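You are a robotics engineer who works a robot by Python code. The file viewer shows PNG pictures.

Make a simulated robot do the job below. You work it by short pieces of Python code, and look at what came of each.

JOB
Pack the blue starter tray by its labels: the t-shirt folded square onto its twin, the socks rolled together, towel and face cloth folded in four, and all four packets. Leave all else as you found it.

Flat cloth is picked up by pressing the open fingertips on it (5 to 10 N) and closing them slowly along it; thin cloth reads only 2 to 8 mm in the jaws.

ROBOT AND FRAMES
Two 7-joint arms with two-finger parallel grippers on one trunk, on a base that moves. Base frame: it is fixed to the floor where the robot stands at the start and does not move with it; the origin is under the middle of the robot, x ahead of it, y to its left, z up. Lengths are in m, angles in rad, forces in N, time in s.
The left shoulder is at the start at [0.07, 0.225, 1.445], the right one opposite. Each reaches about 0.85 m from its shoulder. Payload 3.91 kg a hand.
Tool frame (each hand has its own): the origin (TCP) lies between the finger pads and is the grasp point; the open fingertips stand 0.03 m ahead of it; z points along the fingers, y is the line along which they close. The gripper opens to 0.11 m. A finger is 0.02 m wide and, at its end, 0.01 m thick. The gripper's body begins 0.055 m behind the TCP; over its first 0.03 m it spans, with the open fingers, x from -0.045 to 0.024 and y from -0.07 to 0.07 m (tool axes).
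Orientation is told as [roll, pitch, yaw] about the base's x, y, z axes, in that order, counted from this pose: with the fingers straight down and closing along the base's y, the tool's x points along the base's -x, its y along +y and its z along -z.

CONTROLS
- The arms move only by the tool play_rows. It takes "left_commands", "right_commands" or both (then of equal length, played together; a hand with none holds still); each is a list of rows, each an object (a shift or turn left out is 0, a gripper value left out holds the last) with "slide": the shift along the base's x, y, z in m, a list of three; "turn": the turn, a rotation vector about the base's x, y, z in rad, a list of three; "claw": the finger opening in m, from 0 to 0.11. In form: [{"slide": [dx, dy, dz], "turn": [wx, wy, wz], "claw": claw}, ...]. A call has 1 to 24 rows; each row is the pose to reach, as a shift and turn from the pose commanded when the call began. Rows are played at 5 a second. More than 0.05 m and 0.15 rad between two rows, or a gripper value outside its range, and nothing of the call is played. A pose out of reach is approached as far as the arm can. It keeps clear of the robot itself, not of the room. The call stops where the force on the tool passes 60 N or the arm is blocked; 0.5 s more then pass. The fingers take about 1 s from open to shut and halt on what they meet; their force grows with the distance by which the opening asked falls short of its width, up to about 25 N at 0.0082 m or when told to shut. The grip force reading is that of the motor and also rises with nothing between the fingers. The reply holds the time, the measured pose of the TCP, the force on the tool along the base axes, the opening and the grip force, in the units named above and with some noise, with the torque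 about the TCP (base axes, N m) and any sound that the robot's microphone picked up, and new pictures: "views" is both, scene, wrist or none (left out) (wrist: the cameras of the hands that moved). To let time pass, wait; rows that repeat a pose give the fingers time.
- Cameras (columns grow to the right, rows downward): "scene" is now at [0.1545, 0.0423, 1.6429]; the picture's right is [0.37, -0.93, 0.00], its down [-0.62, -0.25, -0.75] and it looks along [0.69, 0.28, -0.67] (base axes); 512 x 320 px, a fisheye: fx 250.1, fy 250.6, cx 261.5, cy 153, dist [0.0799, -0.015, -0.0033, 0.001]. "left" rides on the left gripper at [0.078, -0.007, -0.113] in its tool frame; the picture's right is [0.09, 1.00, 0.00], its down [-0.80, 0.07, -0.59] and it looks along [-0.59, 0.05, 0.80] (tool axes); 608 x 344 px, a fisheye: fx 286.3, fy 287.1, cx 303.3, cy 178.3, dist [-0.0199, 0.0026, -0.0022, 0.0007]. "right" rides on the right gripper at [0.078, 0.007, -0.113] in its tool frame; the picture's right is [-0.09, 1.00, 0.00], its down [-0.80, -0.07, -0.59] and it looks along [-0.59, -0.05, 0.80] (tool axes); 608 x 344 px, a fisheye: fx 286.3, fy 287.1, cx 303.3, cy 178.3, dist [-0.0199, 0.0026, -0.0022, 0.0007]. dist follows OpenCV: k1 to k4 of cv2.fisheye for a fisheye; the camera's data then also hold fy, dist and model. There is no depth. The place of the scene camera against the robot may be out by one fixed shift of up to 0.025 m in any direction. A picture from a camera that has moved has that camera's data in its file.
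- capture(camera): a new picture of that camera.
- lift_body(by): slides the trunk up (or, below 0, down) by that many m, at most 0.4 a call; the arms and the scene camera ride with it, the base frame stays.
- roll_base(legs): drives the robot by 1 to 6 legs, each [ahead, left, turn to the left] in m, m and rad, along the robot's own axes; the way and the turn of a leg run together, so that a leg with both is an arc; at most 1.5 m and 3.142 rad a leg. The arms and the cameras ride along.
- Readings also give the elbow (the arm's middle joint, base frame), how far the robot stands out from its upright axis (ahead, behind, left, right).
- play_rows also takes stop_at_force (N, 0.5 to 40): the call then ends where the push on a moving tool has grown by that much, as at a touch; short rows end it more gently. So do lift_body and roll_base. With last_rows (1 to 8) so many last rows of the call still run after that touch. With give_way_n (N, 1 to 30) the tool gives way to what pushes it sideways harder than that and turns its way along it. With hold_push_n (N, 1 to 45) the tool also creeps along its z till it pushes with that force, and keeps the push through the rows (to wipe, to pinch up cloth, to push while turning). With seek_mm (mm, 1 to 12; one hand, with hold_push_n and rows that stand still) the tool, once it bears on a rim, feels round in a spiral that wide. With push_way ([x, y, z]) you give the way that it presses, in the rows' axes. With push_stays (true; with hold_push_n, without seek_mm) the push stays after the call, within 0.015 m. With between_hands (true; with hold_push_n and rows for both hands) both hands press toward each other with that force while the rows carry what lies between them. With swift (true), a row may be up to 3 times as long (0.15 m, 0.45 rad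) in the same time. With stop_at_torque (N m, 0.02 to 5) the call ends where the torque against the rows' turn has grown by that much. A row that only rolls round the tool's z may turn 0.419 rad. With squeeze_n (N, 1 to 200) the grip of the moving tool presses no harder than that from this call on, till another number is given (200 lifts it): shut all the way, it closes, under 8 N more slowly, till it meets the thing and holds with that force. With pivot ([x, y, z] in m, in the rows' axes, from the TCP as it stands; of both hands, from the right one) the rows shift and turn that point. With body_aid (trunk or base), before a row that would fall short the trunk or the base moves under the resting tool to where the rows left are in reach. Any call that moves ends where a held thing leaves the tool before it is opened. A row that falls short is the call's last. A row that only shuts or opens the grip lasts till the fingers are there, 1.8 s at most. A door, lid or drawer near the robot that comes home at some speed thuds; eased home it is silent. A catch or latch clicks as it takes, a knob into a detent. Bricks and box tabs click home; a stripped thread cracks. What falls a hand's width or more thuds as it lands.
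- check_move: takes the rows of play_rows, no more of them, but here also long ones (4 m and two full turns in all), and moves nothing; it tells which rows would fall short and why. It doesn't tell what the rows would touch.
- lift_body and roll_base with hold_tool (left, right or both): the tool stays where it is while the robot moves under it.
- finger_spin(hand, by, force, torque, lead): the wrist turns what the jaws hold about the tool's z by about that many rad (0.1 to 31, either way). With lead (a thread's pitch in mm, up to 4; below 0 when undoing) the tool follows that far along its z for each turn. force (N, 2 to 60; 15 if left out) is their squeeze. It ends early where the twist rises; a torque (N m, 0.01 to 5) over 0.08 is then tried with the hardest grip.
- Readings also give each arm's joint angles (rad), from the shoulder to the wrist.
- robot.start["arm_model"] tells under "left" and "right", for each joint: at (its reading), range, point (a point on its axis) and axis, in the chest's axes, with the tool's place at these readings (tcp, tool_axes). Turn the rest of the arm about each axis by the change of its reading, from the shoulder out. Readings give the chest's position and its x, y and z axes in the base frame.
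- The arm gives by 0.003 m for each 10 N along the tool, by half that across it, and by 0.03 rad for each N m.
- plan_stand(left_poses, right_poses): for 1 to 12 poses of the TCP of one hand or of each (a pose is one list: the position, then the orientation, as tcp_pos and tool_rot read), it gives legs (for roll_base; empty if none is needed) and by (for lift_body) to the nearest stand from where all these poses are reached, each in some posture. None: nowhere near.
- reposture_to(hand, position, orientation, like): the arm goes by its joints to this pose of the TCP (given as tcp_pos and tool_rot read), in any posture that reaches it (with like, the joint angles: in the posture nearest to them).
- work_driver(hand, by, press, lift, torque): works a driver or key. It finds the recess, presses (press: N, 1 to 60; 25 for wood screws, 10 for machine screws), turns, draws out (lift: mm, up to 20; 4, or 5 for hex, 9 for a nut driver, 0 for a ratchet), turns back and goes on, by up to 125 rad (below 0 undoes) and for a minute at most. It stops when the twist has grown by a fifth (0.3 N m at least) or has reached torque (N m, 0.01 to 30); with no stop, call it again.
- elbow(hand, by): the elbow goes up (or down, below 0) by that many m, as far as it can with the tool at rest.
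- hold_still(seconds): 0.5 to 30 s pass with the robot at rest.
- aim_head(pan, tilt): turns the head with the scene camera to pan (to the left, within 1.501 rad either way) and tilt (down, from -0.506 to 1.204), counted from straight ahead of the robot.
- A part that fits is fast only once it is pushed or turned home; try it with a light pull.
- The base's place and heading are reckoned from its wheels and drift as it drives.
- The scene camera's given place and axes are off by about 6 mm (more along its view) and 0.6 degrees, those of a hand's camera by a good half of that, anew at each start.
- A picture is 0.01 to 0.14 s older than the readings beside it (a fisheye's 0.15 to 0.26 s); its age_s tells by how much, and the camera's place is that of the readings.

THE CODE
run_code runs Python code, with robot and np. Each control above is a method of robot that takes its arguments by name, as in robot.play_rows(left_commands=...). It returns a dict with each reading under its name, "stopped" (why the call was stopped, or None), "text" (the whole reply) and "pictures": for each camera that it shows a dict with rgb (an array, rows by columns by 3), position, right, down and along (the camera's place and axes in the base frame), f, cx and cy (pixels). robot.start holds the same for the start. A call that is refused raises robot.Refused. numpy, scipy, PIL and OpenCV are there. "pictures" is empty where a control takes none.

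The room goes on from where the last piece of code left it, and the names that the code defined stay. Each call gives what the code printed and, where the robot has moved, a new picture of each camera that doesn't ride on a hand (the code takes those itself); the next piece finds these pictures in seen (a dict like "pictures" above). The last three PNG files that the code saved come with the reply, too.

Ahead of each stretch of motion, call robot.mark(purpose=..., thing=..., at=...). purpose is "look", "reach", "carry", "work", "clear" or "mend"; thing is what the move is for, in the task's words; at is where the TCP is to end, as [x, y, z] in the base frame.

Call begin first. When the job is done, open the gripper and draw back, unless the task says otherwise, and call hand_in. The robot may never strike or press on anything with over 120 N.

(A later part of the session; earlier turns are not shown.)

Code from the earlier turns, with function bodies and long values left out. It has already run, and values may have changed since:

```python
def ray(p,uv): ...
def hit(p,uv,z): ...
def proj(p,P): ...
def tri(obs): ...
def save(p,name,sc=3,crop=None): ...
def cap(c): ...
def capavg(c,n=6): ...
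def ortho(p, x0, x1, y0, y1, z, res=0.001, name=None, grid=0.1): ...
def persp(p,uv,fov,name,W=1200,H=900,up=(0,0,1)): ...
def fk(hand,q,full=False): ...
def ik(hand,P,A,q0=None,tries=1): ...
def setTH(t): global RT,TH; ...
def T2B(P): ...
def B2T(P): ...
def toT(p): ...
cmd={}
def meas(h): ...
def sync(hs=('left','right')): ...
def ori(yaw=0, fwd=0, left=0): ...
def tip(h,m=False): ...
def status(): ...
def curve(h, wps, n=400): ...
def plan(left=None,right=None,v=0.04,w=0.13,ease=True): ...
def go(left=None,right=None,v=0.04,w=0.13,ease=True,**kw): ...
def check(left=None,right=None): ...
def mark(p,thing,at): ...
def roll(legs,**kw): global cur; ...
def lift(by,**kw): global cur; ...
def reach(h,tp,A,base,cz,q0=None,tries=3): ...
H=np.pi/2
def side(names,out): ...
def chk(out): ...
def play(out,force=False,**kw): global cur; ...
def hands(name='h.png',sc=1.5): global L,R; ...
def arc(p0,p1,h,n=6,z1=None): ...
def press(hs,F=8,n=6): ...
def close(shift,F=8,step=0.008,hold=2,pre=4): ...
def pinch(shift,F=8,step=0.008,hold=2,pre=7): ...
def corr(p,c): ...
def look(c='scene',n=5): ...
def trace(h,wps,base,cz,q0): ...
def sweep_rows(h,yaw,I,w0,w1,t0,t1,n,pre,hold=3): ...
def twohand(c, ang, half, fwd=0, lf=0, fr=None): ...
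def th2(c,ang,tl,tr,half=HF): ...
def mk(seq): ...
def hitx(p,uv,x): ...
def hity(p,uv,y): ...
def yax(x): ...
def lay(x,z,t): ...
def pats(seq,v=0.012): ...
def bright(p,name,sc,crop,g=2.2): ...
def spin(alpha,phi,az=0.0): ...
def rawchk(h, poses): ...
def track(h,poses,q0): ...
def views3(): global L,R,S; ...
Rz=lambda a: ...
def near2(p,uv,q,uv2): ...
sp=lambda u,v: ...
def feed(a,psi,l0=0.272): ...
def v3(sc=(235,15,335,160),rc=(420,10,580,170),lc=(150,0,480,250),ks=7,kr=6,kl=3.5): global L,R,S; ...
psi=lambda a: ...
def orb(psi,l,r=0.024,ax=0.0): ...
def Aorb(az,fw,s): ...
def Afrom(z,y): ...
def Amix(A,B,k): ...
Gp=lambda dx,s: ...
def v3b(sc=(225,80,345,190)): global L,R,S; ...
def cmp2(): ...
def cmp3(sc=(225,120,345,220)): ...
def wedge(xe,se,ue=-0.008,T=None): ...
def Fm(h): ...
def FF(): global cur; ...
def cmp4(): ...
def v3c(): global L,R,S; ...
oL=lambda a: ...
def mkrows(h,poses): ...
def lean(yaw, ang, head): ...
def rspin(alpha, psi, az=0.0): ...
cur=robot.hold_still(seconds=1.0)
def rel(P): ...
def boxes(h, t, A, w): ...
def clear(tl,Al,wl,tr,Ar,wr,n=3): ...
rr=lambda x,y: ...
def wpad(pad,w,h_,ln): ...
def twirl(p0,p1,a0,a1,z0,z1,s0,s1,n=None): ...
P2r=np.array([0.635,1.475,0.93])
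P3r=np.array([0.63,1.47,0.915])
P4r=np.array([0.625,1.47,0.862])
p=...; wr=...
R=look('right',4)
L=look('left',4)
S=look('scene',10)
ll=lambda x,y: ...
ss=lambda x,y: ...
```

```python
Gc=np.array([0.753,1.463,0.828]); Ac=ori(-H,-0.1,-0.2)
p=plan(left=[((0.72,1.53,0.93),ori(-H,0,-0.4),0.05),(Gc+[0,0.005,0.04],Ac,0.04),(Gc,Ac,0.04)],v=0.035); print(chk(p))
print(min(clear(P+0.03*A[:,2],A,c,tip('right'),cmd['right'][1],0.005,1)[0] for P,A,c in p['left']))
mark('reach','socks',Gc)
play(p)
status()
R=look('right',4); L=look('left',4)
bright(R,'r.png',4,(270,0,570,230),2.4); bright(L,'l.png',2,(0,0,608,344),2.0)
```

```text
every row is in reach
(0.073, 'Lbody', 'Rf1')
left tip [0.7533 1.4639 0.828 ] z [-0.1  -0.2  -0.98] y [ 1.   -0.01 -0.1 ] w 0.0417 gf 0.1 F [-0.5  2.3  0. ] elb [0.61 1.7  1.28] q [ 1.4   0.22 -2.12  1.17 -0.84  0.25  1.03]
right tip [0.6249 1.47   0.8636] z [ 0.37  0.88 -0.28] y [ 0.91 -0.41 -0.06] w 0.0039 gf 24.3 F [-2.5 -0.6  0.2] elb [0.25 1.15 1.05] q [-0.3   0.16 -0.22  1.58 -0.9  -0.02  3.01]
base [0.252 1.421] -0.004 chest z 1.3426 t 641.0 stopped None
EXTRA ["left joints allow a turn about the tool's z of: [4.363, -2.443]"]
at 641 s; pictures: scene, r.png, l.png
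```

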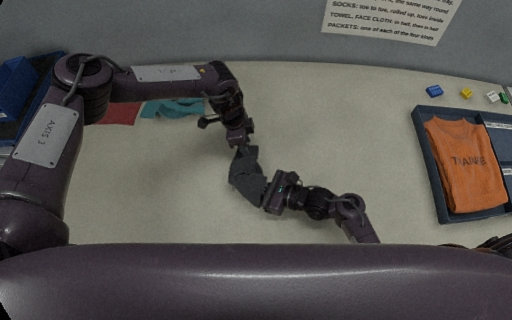

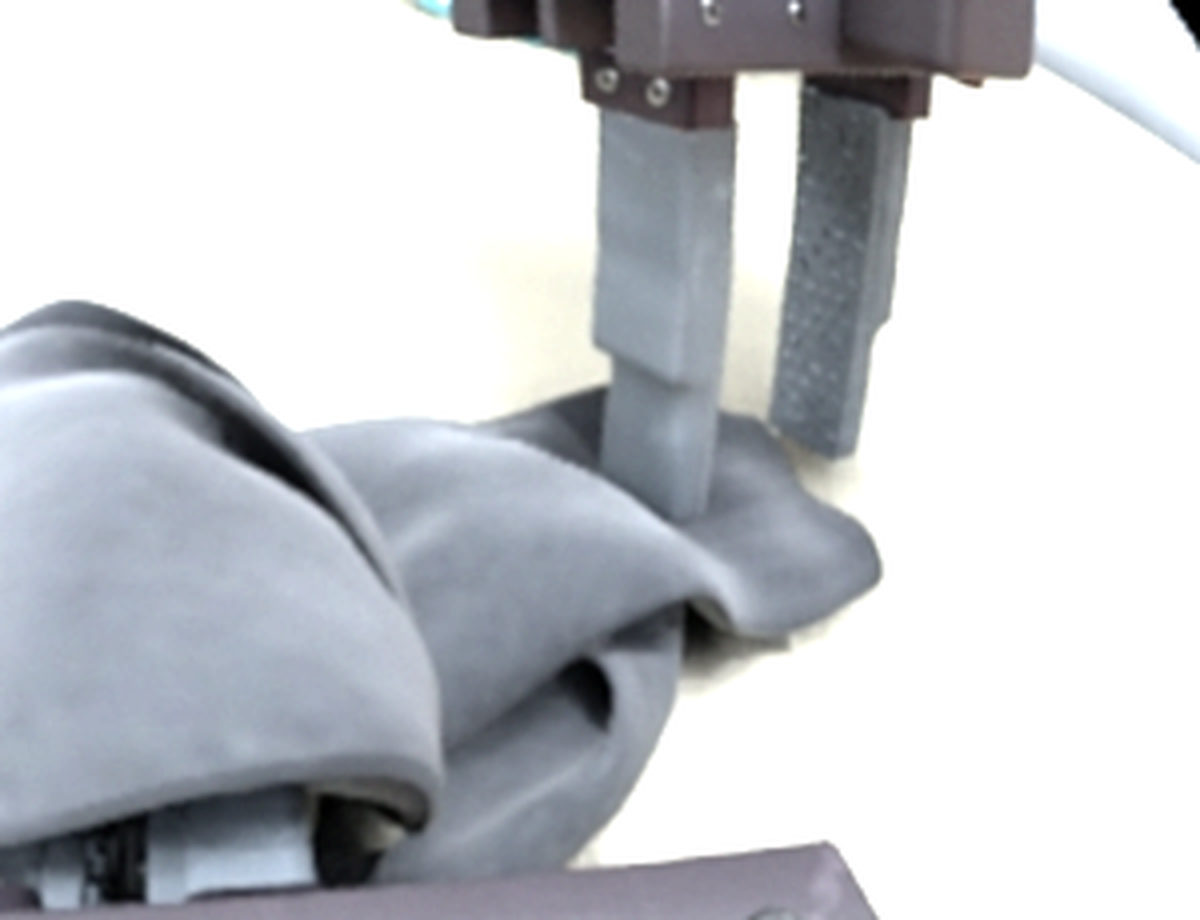

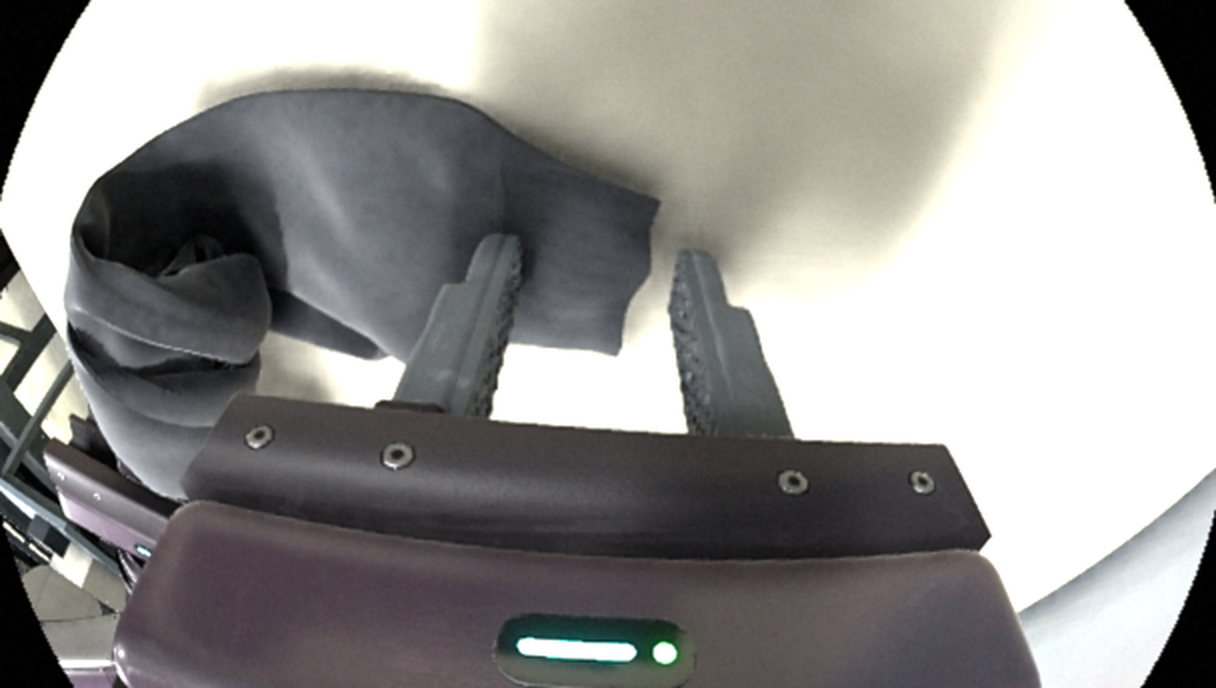

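```python
go(left=[(Gc+[0,0,-0.004],ori(-H,-0.03,-0.2),None)],v=0.01)
pinch({'left':(-0.010,0,0)},F=6,pre=4)
status()
R=look('right',4); L=look('left',4)
bright(R,'r.png',4,(270,0,570,230),2.4); bright(L,'l.png',2,(0,0,608,344),2.0)
```

```text
left tip [0.7446 1.4638 0.8237] z [-0.03 -0.2  -0.98] y [ 1.   -0.   -0.03] w 0.0047 gf 5.8 F [0.9 2.  5.3] elb [0.61 1.71 1.28] q [ 1.39  0.28 -2.11  1.28 -0.79  0.12  1.06]
right tip [0.625  1.4699 0.8635] z [ 0.37  0.88 -0.28] y [ 0.91 -0.41 -0.06] w 0.0039 gf 25.3 F [-2.5 -0.6  0.2] elb [0.25 1.15 1.05] q [-0.3   0.16 -0.22  1.58 -0.9  -0.02  3.01]
base [0.252 1.421] -0.004 chest z 1.3426 t 644.1 stopped None
EXTRA ["left joints allow a turn about the tool's z of: [4.363, -3.491]"]
at 645 s; pictures: scene, r.png, l.png
```

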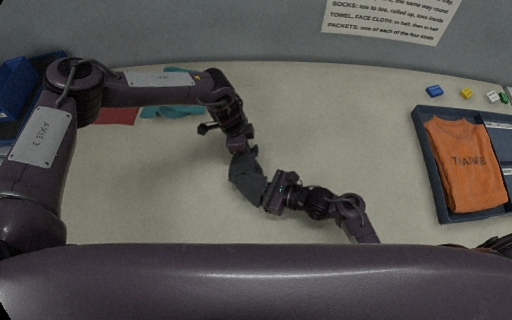

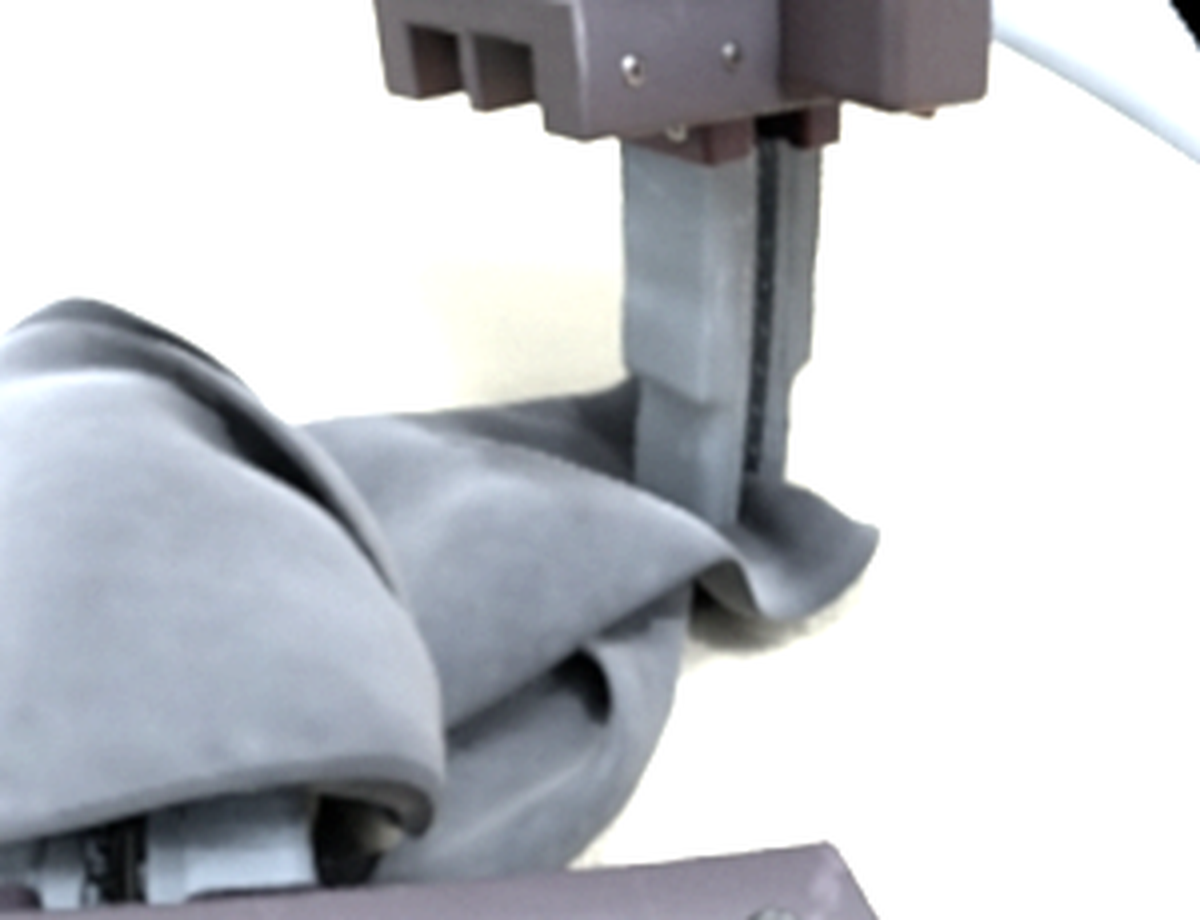

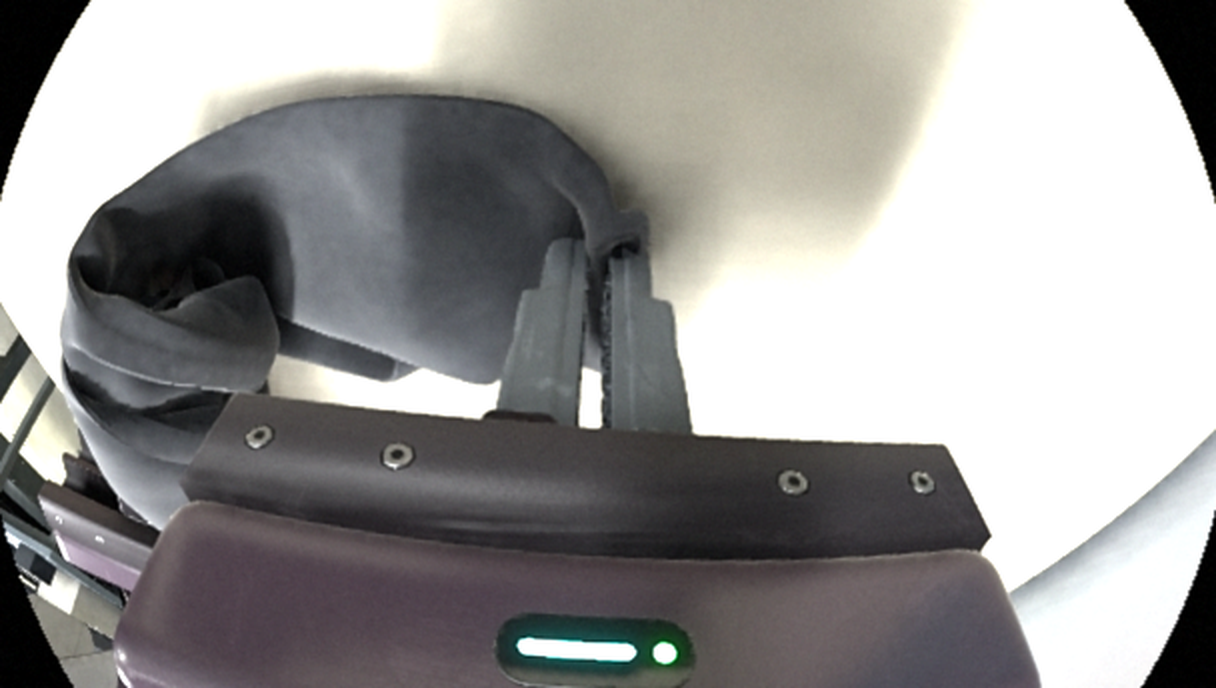

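```python
wl=[((0.742,1.464,0.87),ori(-H,0.05,-0.2),None),((0.70,1.464,0.922),ori(-H,0.25,-0.25),None),((0.655,1.465,0.94),ori(-H,0.5,-0.3),None),((0.62,1.467,0.93),ori(-H,0.7,-0.35),None)]
p=plan(left=wl,v=0.025); print(chk(p))
print(min(clear(P+0.03*A[:,2],A,c,tip('right'),cmd['right'][1],0.005,1)[0] for P,A,c in p['left']))
mark('work','socks',wl[-1][0])
play(p)
status()
R=look('right',4); L=look('left',4); S=look('scene',10)
bright(R,'r.png',2,(0,0,608,344),2.2); bright(L,'l.png',2,(0,0,608,344),2.0); bright(S,'s.png',8,(170,100,330,240),2.4)
```

```text
every row is in reach
(0.044, 'Lf2', 'Rf2')
left tip [0.6187 1.4676 0.9287] z [ 0.63 -0.31 -0.71] y [0.77 0.11 0.63] w 0.0043 gf 5.2 F [-1.1  2.3 -0.6] elb [0.58 1.8  1.3 ] q [ 1.46  0.59 -2.57  2.26  0.48 -1.09  0.45]
right tip [0.625  1.4702 0.8635] z [ 0.38  0.88 -0.28] y [ 0.91 -0.41 -0.06] w 0.0039 gf 24.7 F [-2.7 -1.2  0.8] elb [0.25 1.15 1.05] q [-0.3   0.16 -0.22  1.58 -0.91 -0.02  3.01]
base [0.252 1.421] -0.004 chest z 1.3411 t 647.8 stopped None
EXTRA ["left joints allow a turn about the tool's z of: [3.491, -4.538]"]
at 648 s; pictures: scene, r.png, l.png, s.png
```

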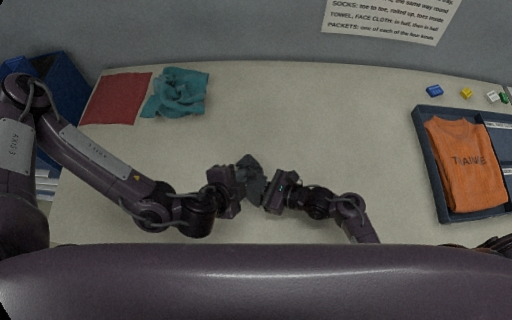

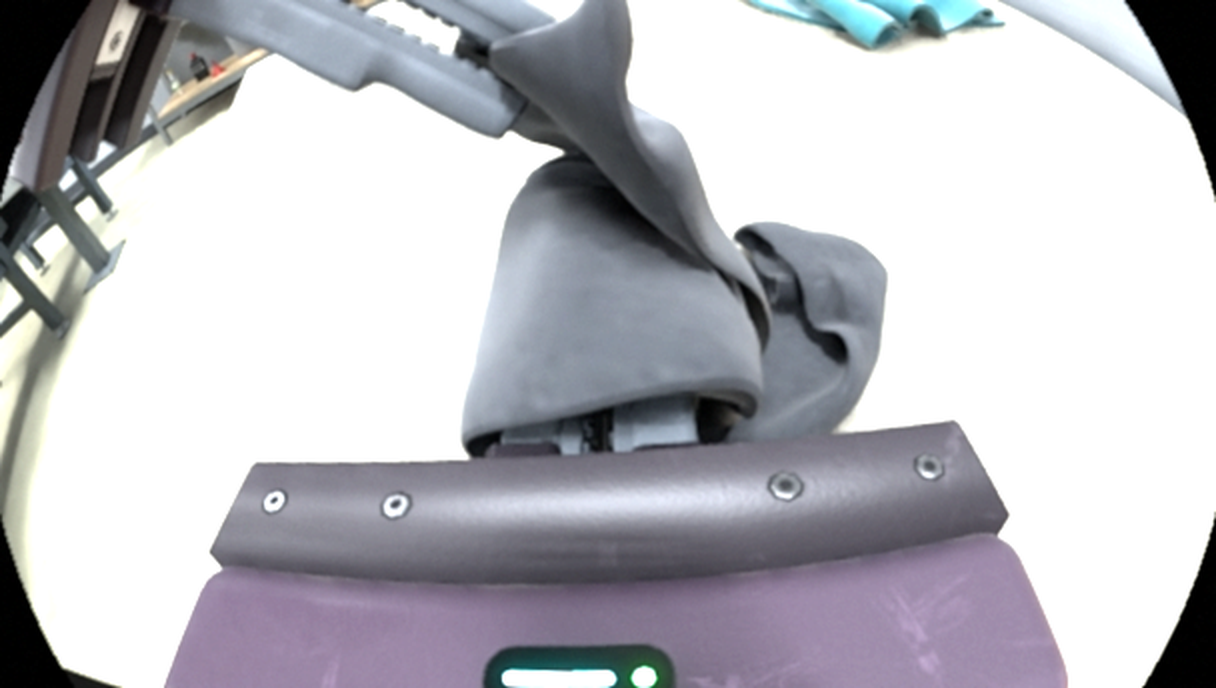

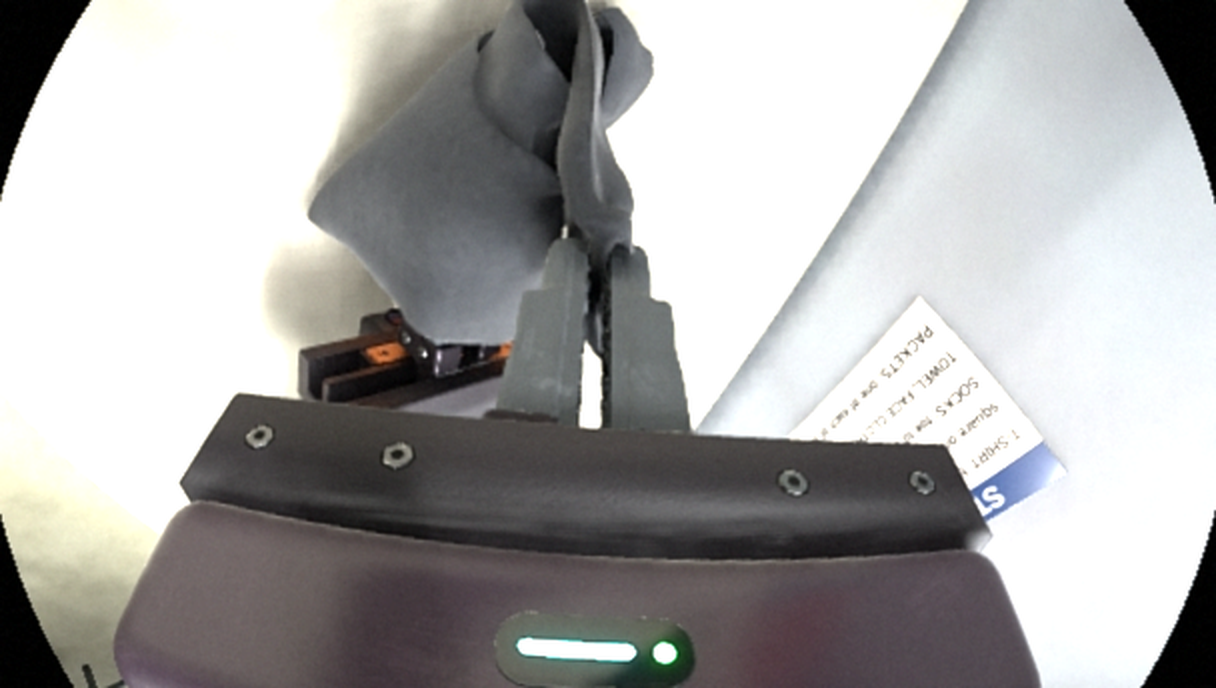

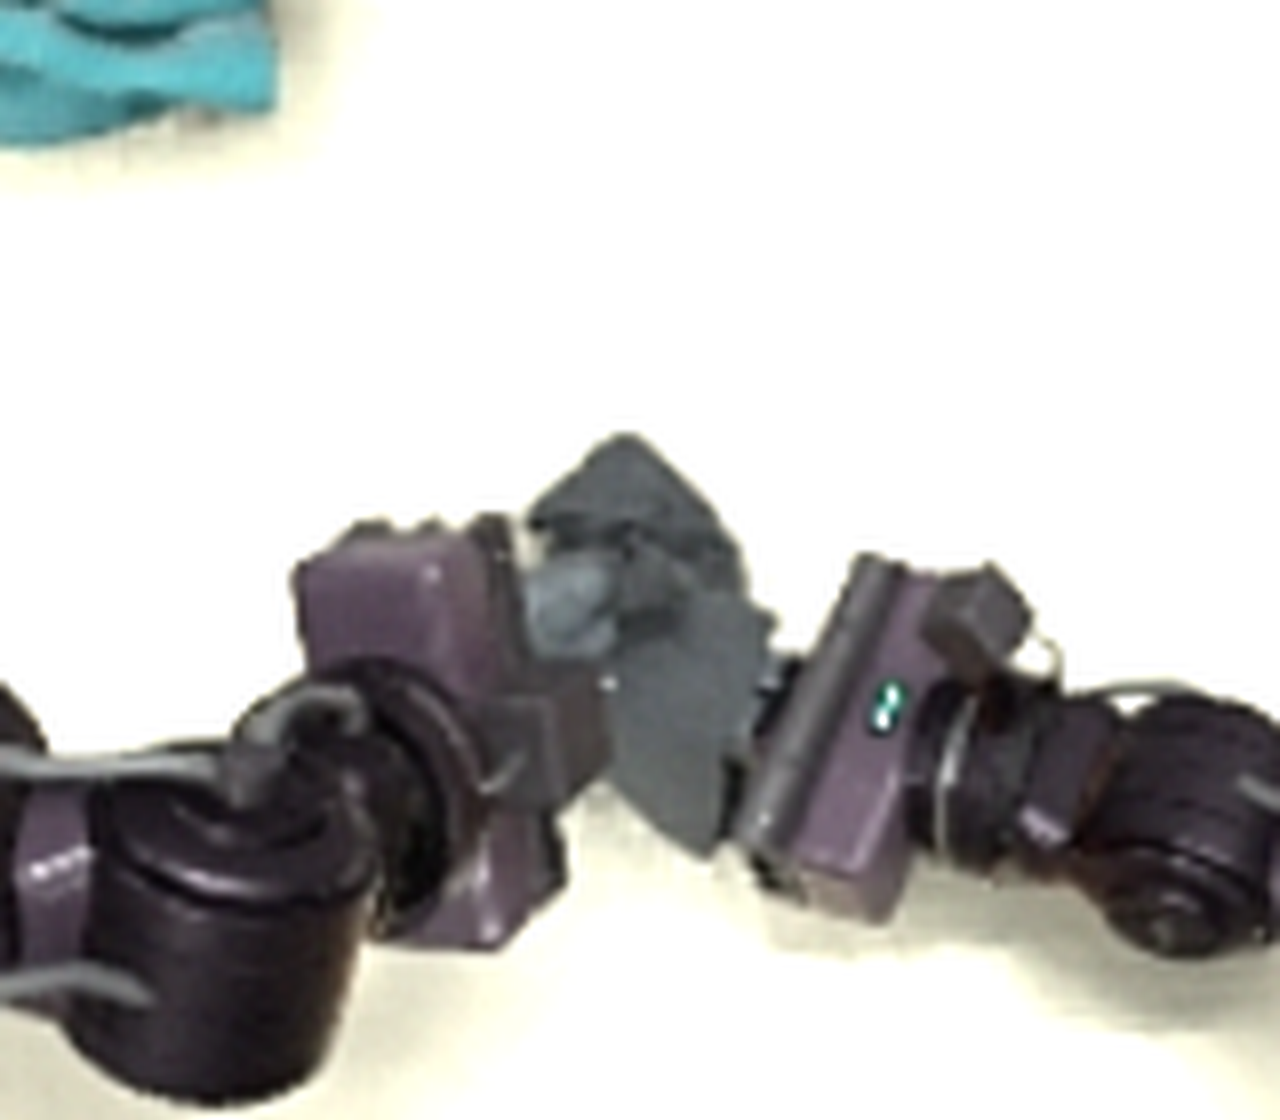

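```python
wl=[((0.597,1.462,0.916),ori(-H,0.82,-0.38),None),((0.581,1.46,0.897),ori(-H,0.9,-0.42),None)]
p=plan(left=wl,v=0.015); print(chk(p))
print(min(clear(P+0.03*A[:,2],A,c,tip('right'),cmd['right'][1],0.005,1)[0] for P,A,c in p['left']))
play(p)
status()
R=look('right',4); L=look('left',4); S=look('scene',10)
bright(R,'r.png',2,(0,0,608,344),2.2); bright(L,'l.png',2,(0,0,608,344),2.0); bright(S,'s.png',8,(170,100,330,240),2.4)
```

```text
every row is in reach
(0.021, 'Lf1', 'Rf2')
left tip [0.5798 1.4611 0.8953] z [ 0.76 -0.35 -0.55] y [0.63 0.17 0.76] w 0.0043 gf 5.7 F [0.3 3.9 1.7] elb [0.51 1.79 1.16] q [ 0.84  0.54 -2.49  2.03  1.46 -0.82 -0.52]
right tip [0.6251 1.4702 0.8634] z [ 0.37  0.88 -0.28] y [ 0.91 -0.41 -0.06] w 0.0039 gf 25.4 F [-2.1 -0.5  1. ] elb [0.25 1.15 1.05] q [-0.29  0.16 -0.22  1.57 -0.91 -0.02  3.  ]
base [0.252 1.421] -0.004 chest z 1.3431 t 649.6 stopped None
EXTRA ["left joints allow a turn about the tool's z of: [2.443, -3.665]"]
at 651 s; pictures: scene, r.png, l.png, s.png
```

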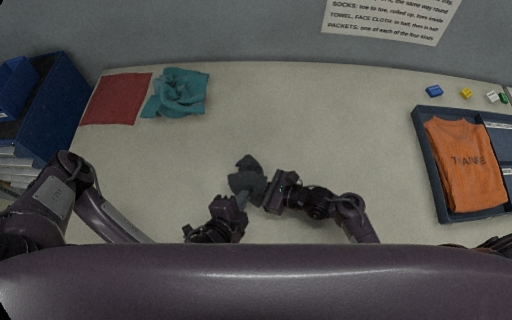

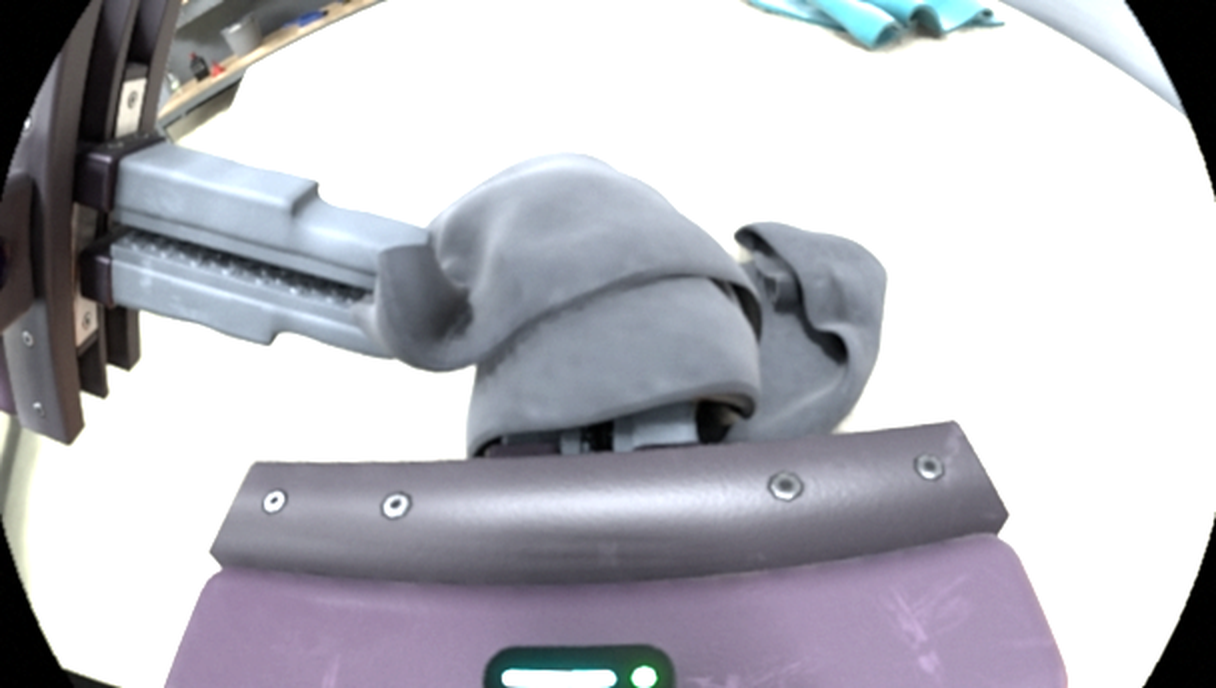

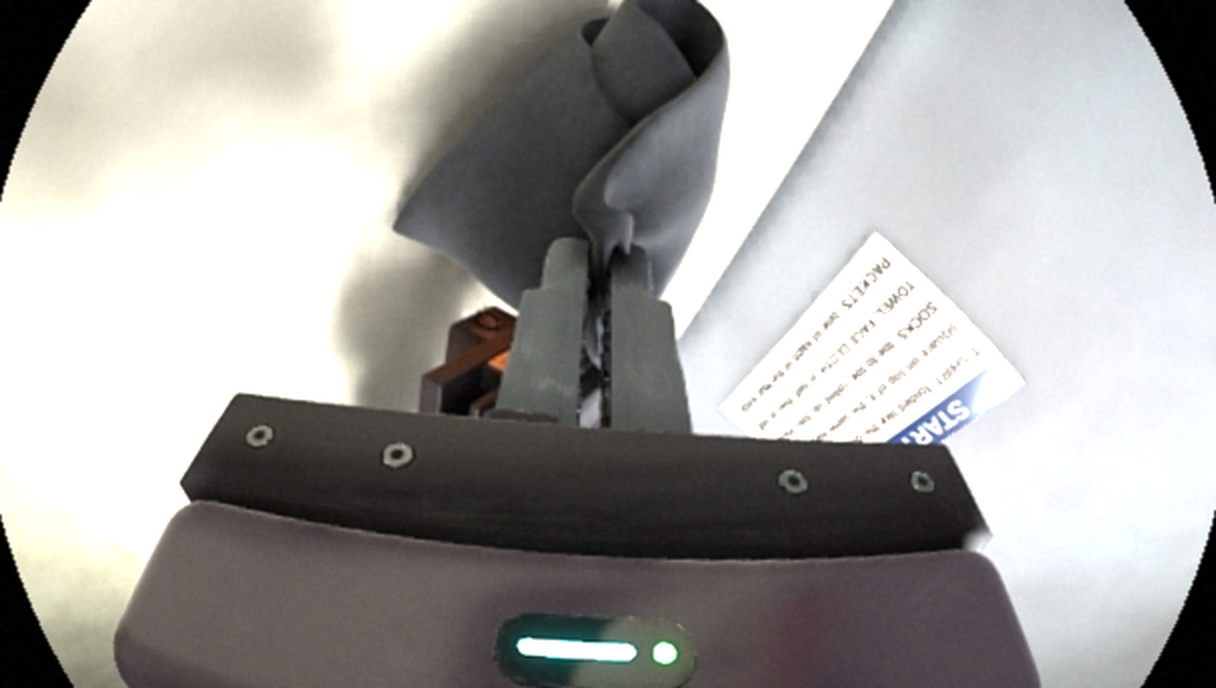

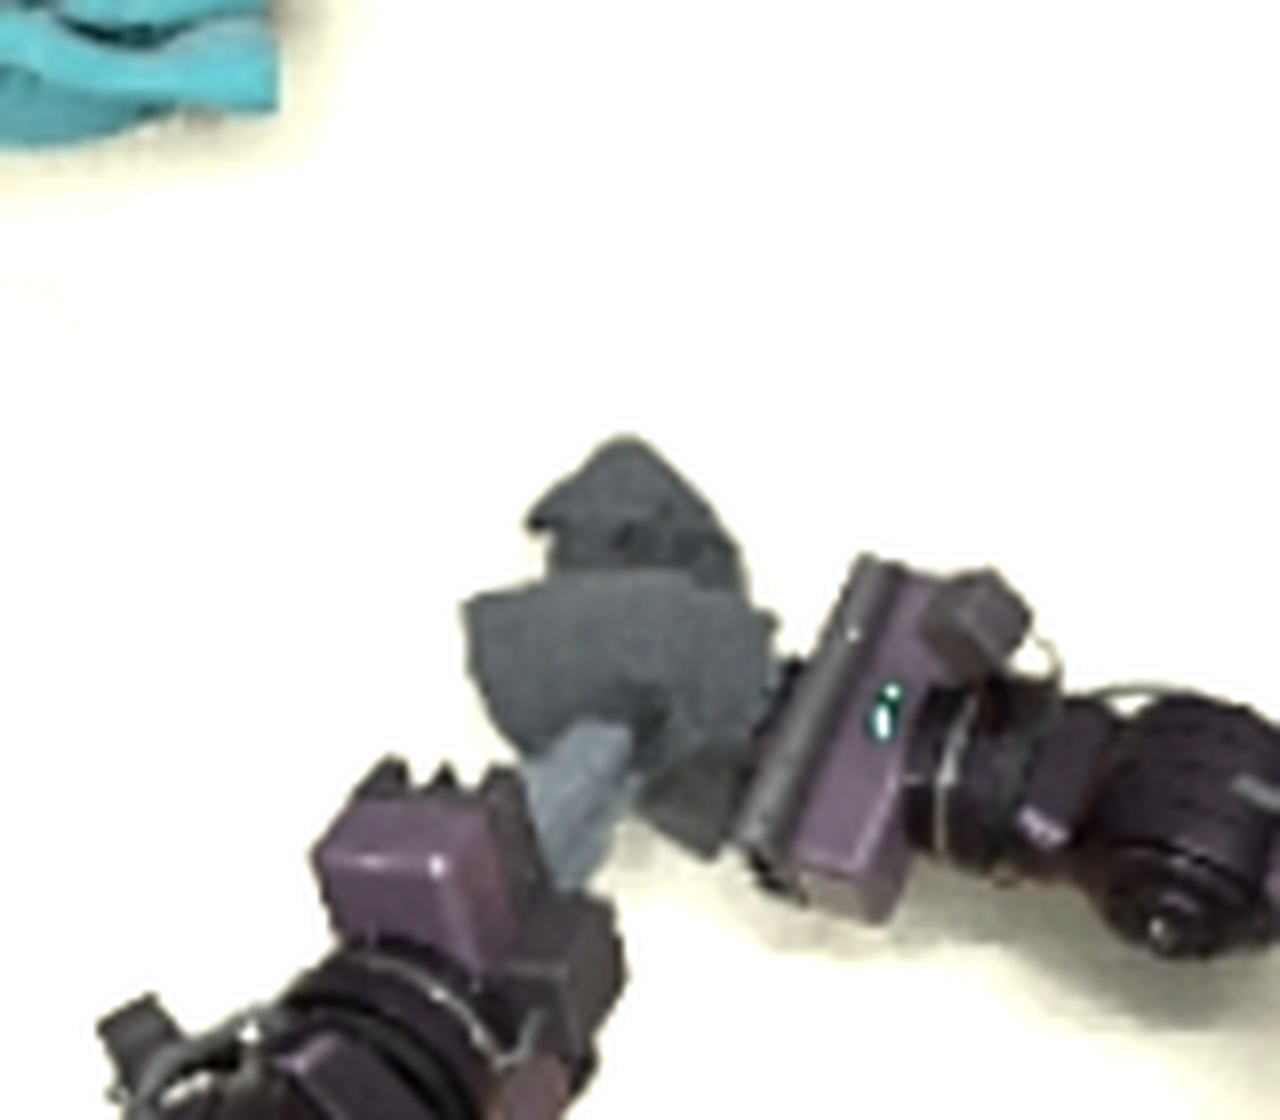

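```python
A1=ori(-H,0.85,-0.45)
E1=np.array([0.580,1.461,0.874])
wl=[(E1,A1,None),(E1+[0,0,-0.001],A1,0.018),(E1-0.012*A1[:,2]+[0,0,-0.004],A1,0.022),(E1-0.03*A1[:,2]+[0,0,0.0],A1,0.026),((0.58,1.49,0.945),ori(-H,0.45,-0.4),0.035),((0.672,1.475,0.93),ori(-H,0.0,-0.3),0.04)]
p=plan(left=wl,v=0.025); print(chk(p))
print(min(clear(P+0.03*A[:,2],A,c,tip('right'),cmd['right'][1],0.005,1)[0] for P,A,c in p['left']))
print(min(min(v[:,2].min() for v in boxes('left',P+0.03*A[:,2],A,c).values()) for P,A,c in p['left']))
mark('work','socks',wl[-1][0])
play(p)
status()
R=look('right',4); L=look('left',4); S=look('scene',10)
bright(R,'r.png',3.4,(190,0,540,240),2.2); bright(L,'l.png',3.4,(100,0,450,230),2.4); bright(S,'s.png',8,(170,100,330,240),2.4)
```

```text
every row is in reach
(0.01, 'Lf1', 'Rf2')
0.8574813290097676
left tip [0.6703 1.4758 0.9284] z [ 0.   -0.3  -0.95] y [1. 0. 0.] w 0.0402 gf 0.0 F [0.6 4.4 0.3] elb [0.56 1.82 1.27] q [ 1.3   0.69 -1.69  1.85 -1.07 -0.15  1.09]
right tip [0.6249 1.4703 0.8634] z [ 0.37  0.88 -0.28] y [ 0.91 -0.41 -0.06] w 0.0039 gf 24.9 F [-1.7 -0.7 -0.3] elb [0.25 1.15 1.05] q [-0.3   0.16 -0.22  1.58 -0.91 -0.02  3.01]
base [0.252 1.421] -0.004 chest z 1.3418 t 653.9 stopped None
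EXTRA ["left joints allow a turn about the tool's z of: [4.363, -2.094]"]
at 654 s; pictures: scene, r.png, l.png, s.png
```

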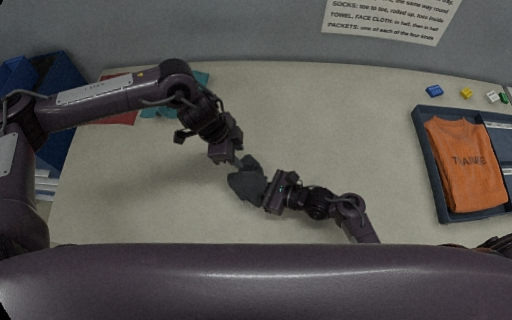

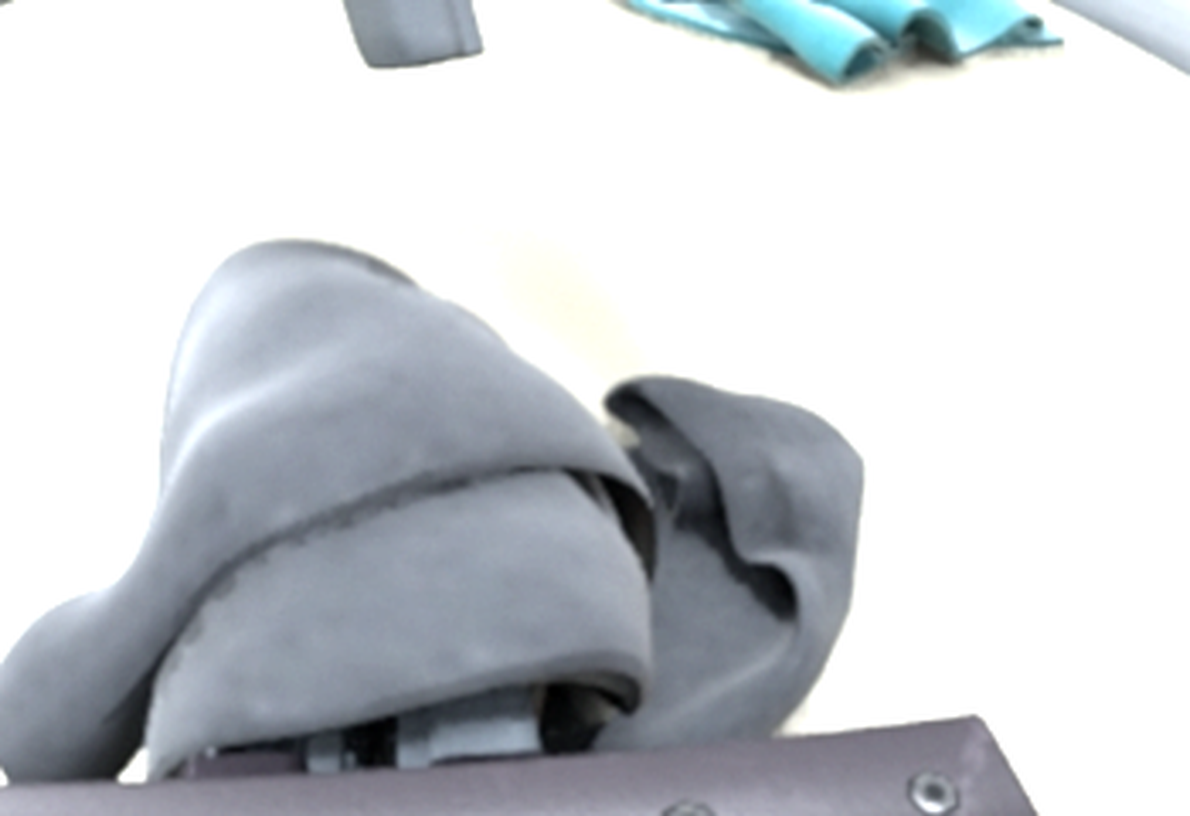

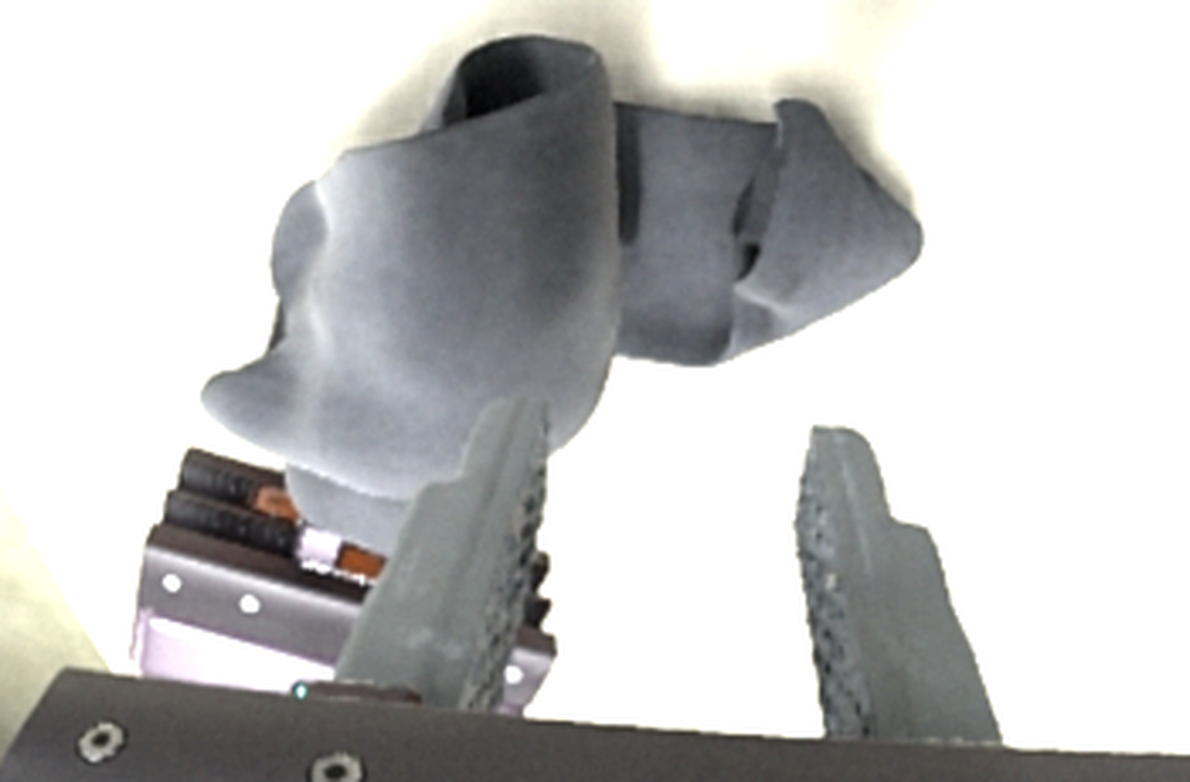

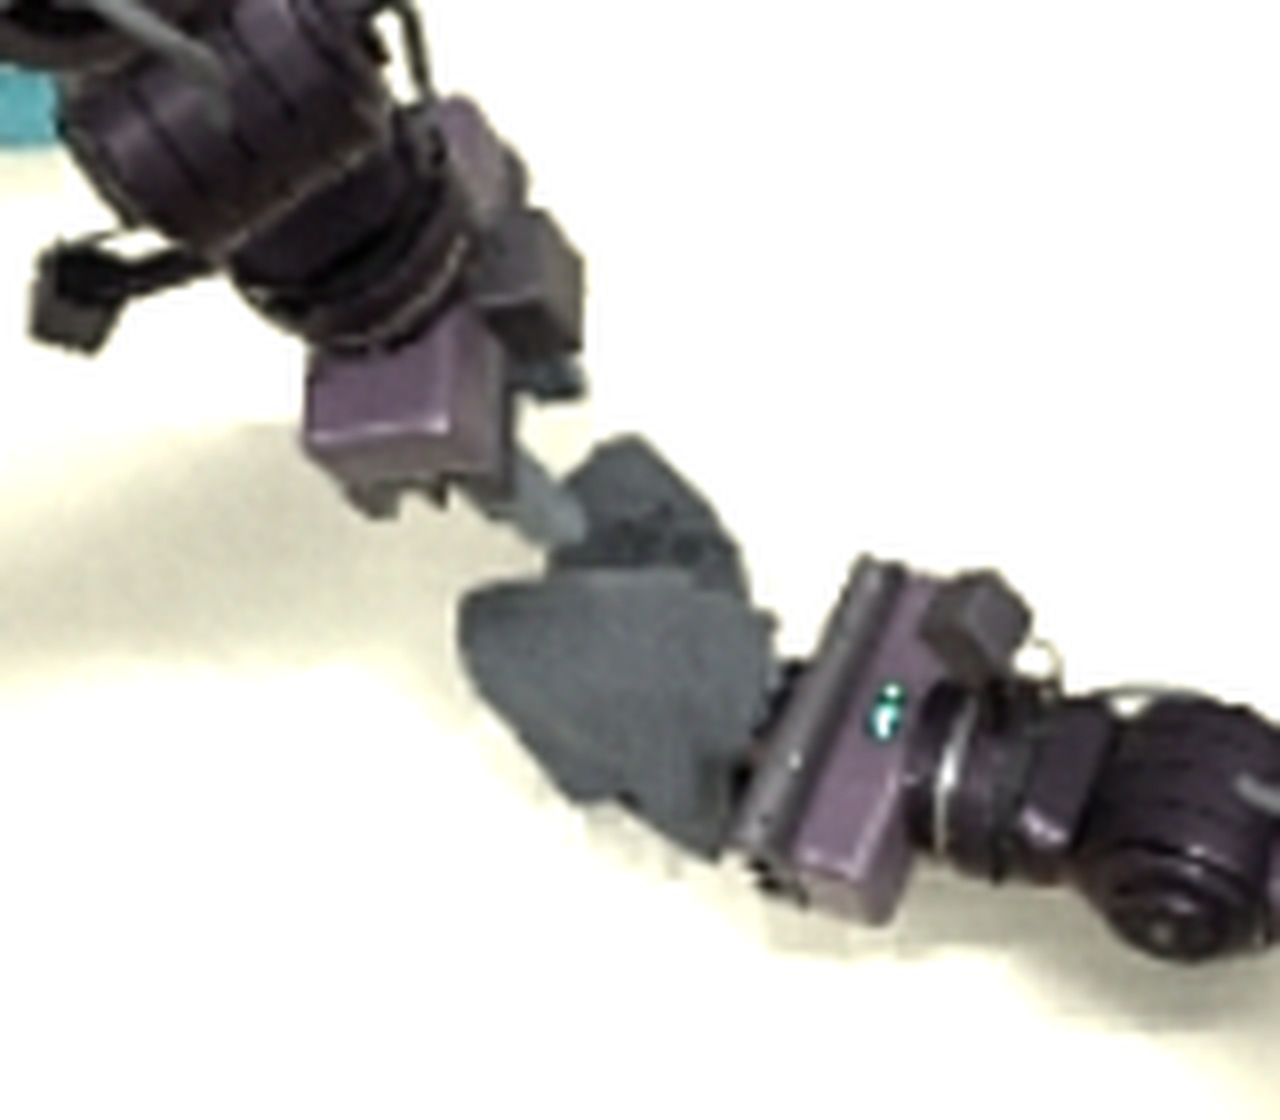

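```python
ll=lambda x,y:(100+x/3.4,y/3.4); rr=lambda x,y:(190+x/3.4,y/3.4)
for nm,a,b in (('apex',ll(920,240),rr(862,462)),('flapL',ll(780,103),rr(608,398)),('flapR',ll(735,290),rr(745,560)),('edgeR',ll(715,362),rr(790,640)),('rollend',ll(600,55),rr(420,288))):
    P,e=near2(L,a,R,b); print(nm,np.round(P,3),round(e,4))
for nm,pp,g in (('o.png',S,2.8),('o3.png',L,2.2)):
    q=dict(pp); q['rgb']=np.clip(pp['rgb']*g,0,255).astype(np.uint8)
    _=ortho(q,0.54,0.76,1.38,1.56,0.84,0.0003,nm,0.02)
side(['o.png','o3.png'],'s.png')
```

```text
apex [0.735 1.459 0.817] 0.0056
flapL [0.689 1.5   0.827] 0.003
flapR [0.685 1.444 0.829] 0.0029
edgeR [0.68  1.423 0.832] 0.0007
rollend [0.652 1.521 0.861] 0.0082
at 654 s; pictures: s.png
```

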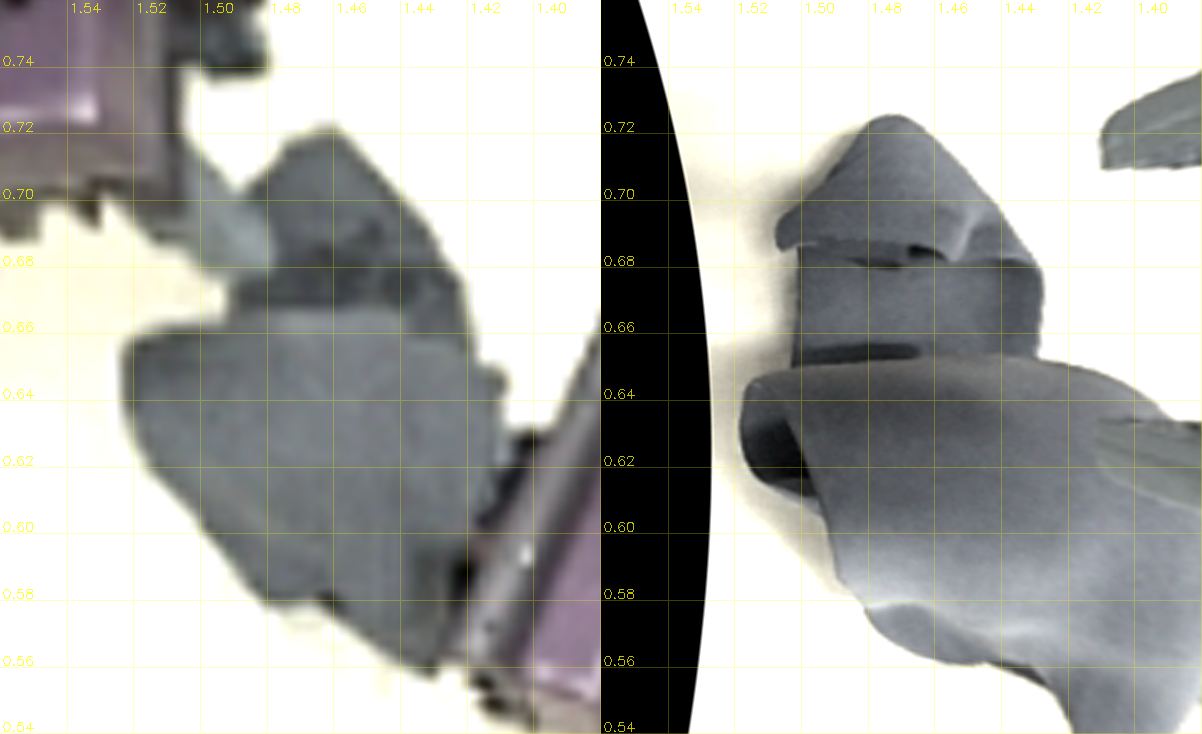

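```python
Gb=np.array([0.689,1.467,0.8285]); Ab=ori(-H,0,-0.15)
mark('reach','socks',Gb)
go(left=[((0.687,1.469,0.885),Ab,0.027),(Gb,Ab,0.027)],v=0.025)
status()
R=look('right',4); L=look('left',4)
bright(R,'r.png',4.5,(280,0,540,240),2.4); bright(L,'l.png',3.4,(100,0,450,230),2.4)
```

```text
left tip [0.6875 1.4672 0.8287] z [ 0.   -0.15 -0.99] y [ 1. -0.  0.] w 0.0273 gf 0.2 F [0.6 1.7 5.1] elb [0.58 1.75 1.24] q [ 1.2   0.44 -1.81  1.5  -1.   -0.24  1.01]
right tip [0.6242 1.47   0.8636] z [ 0.37  0.88 -0.28] y [ 0.91 -0.41 -0.06] w 0.0039 gf 24.6 F [ 0.  -0.4  0.5] elb [0.25 1.15 1.05] q [-0.3   0.16 -0.22  1.58 -0.91 -0.02  3.  ]
base [0.252 1.421] -0.004 chest z 1.3425 t 655.5 stopped None
EXTRA ["left joints allow a turn about the tool's z of: [4.363, -2.269]"]
at 656 s; pictures: scene, r.png, l.png
```

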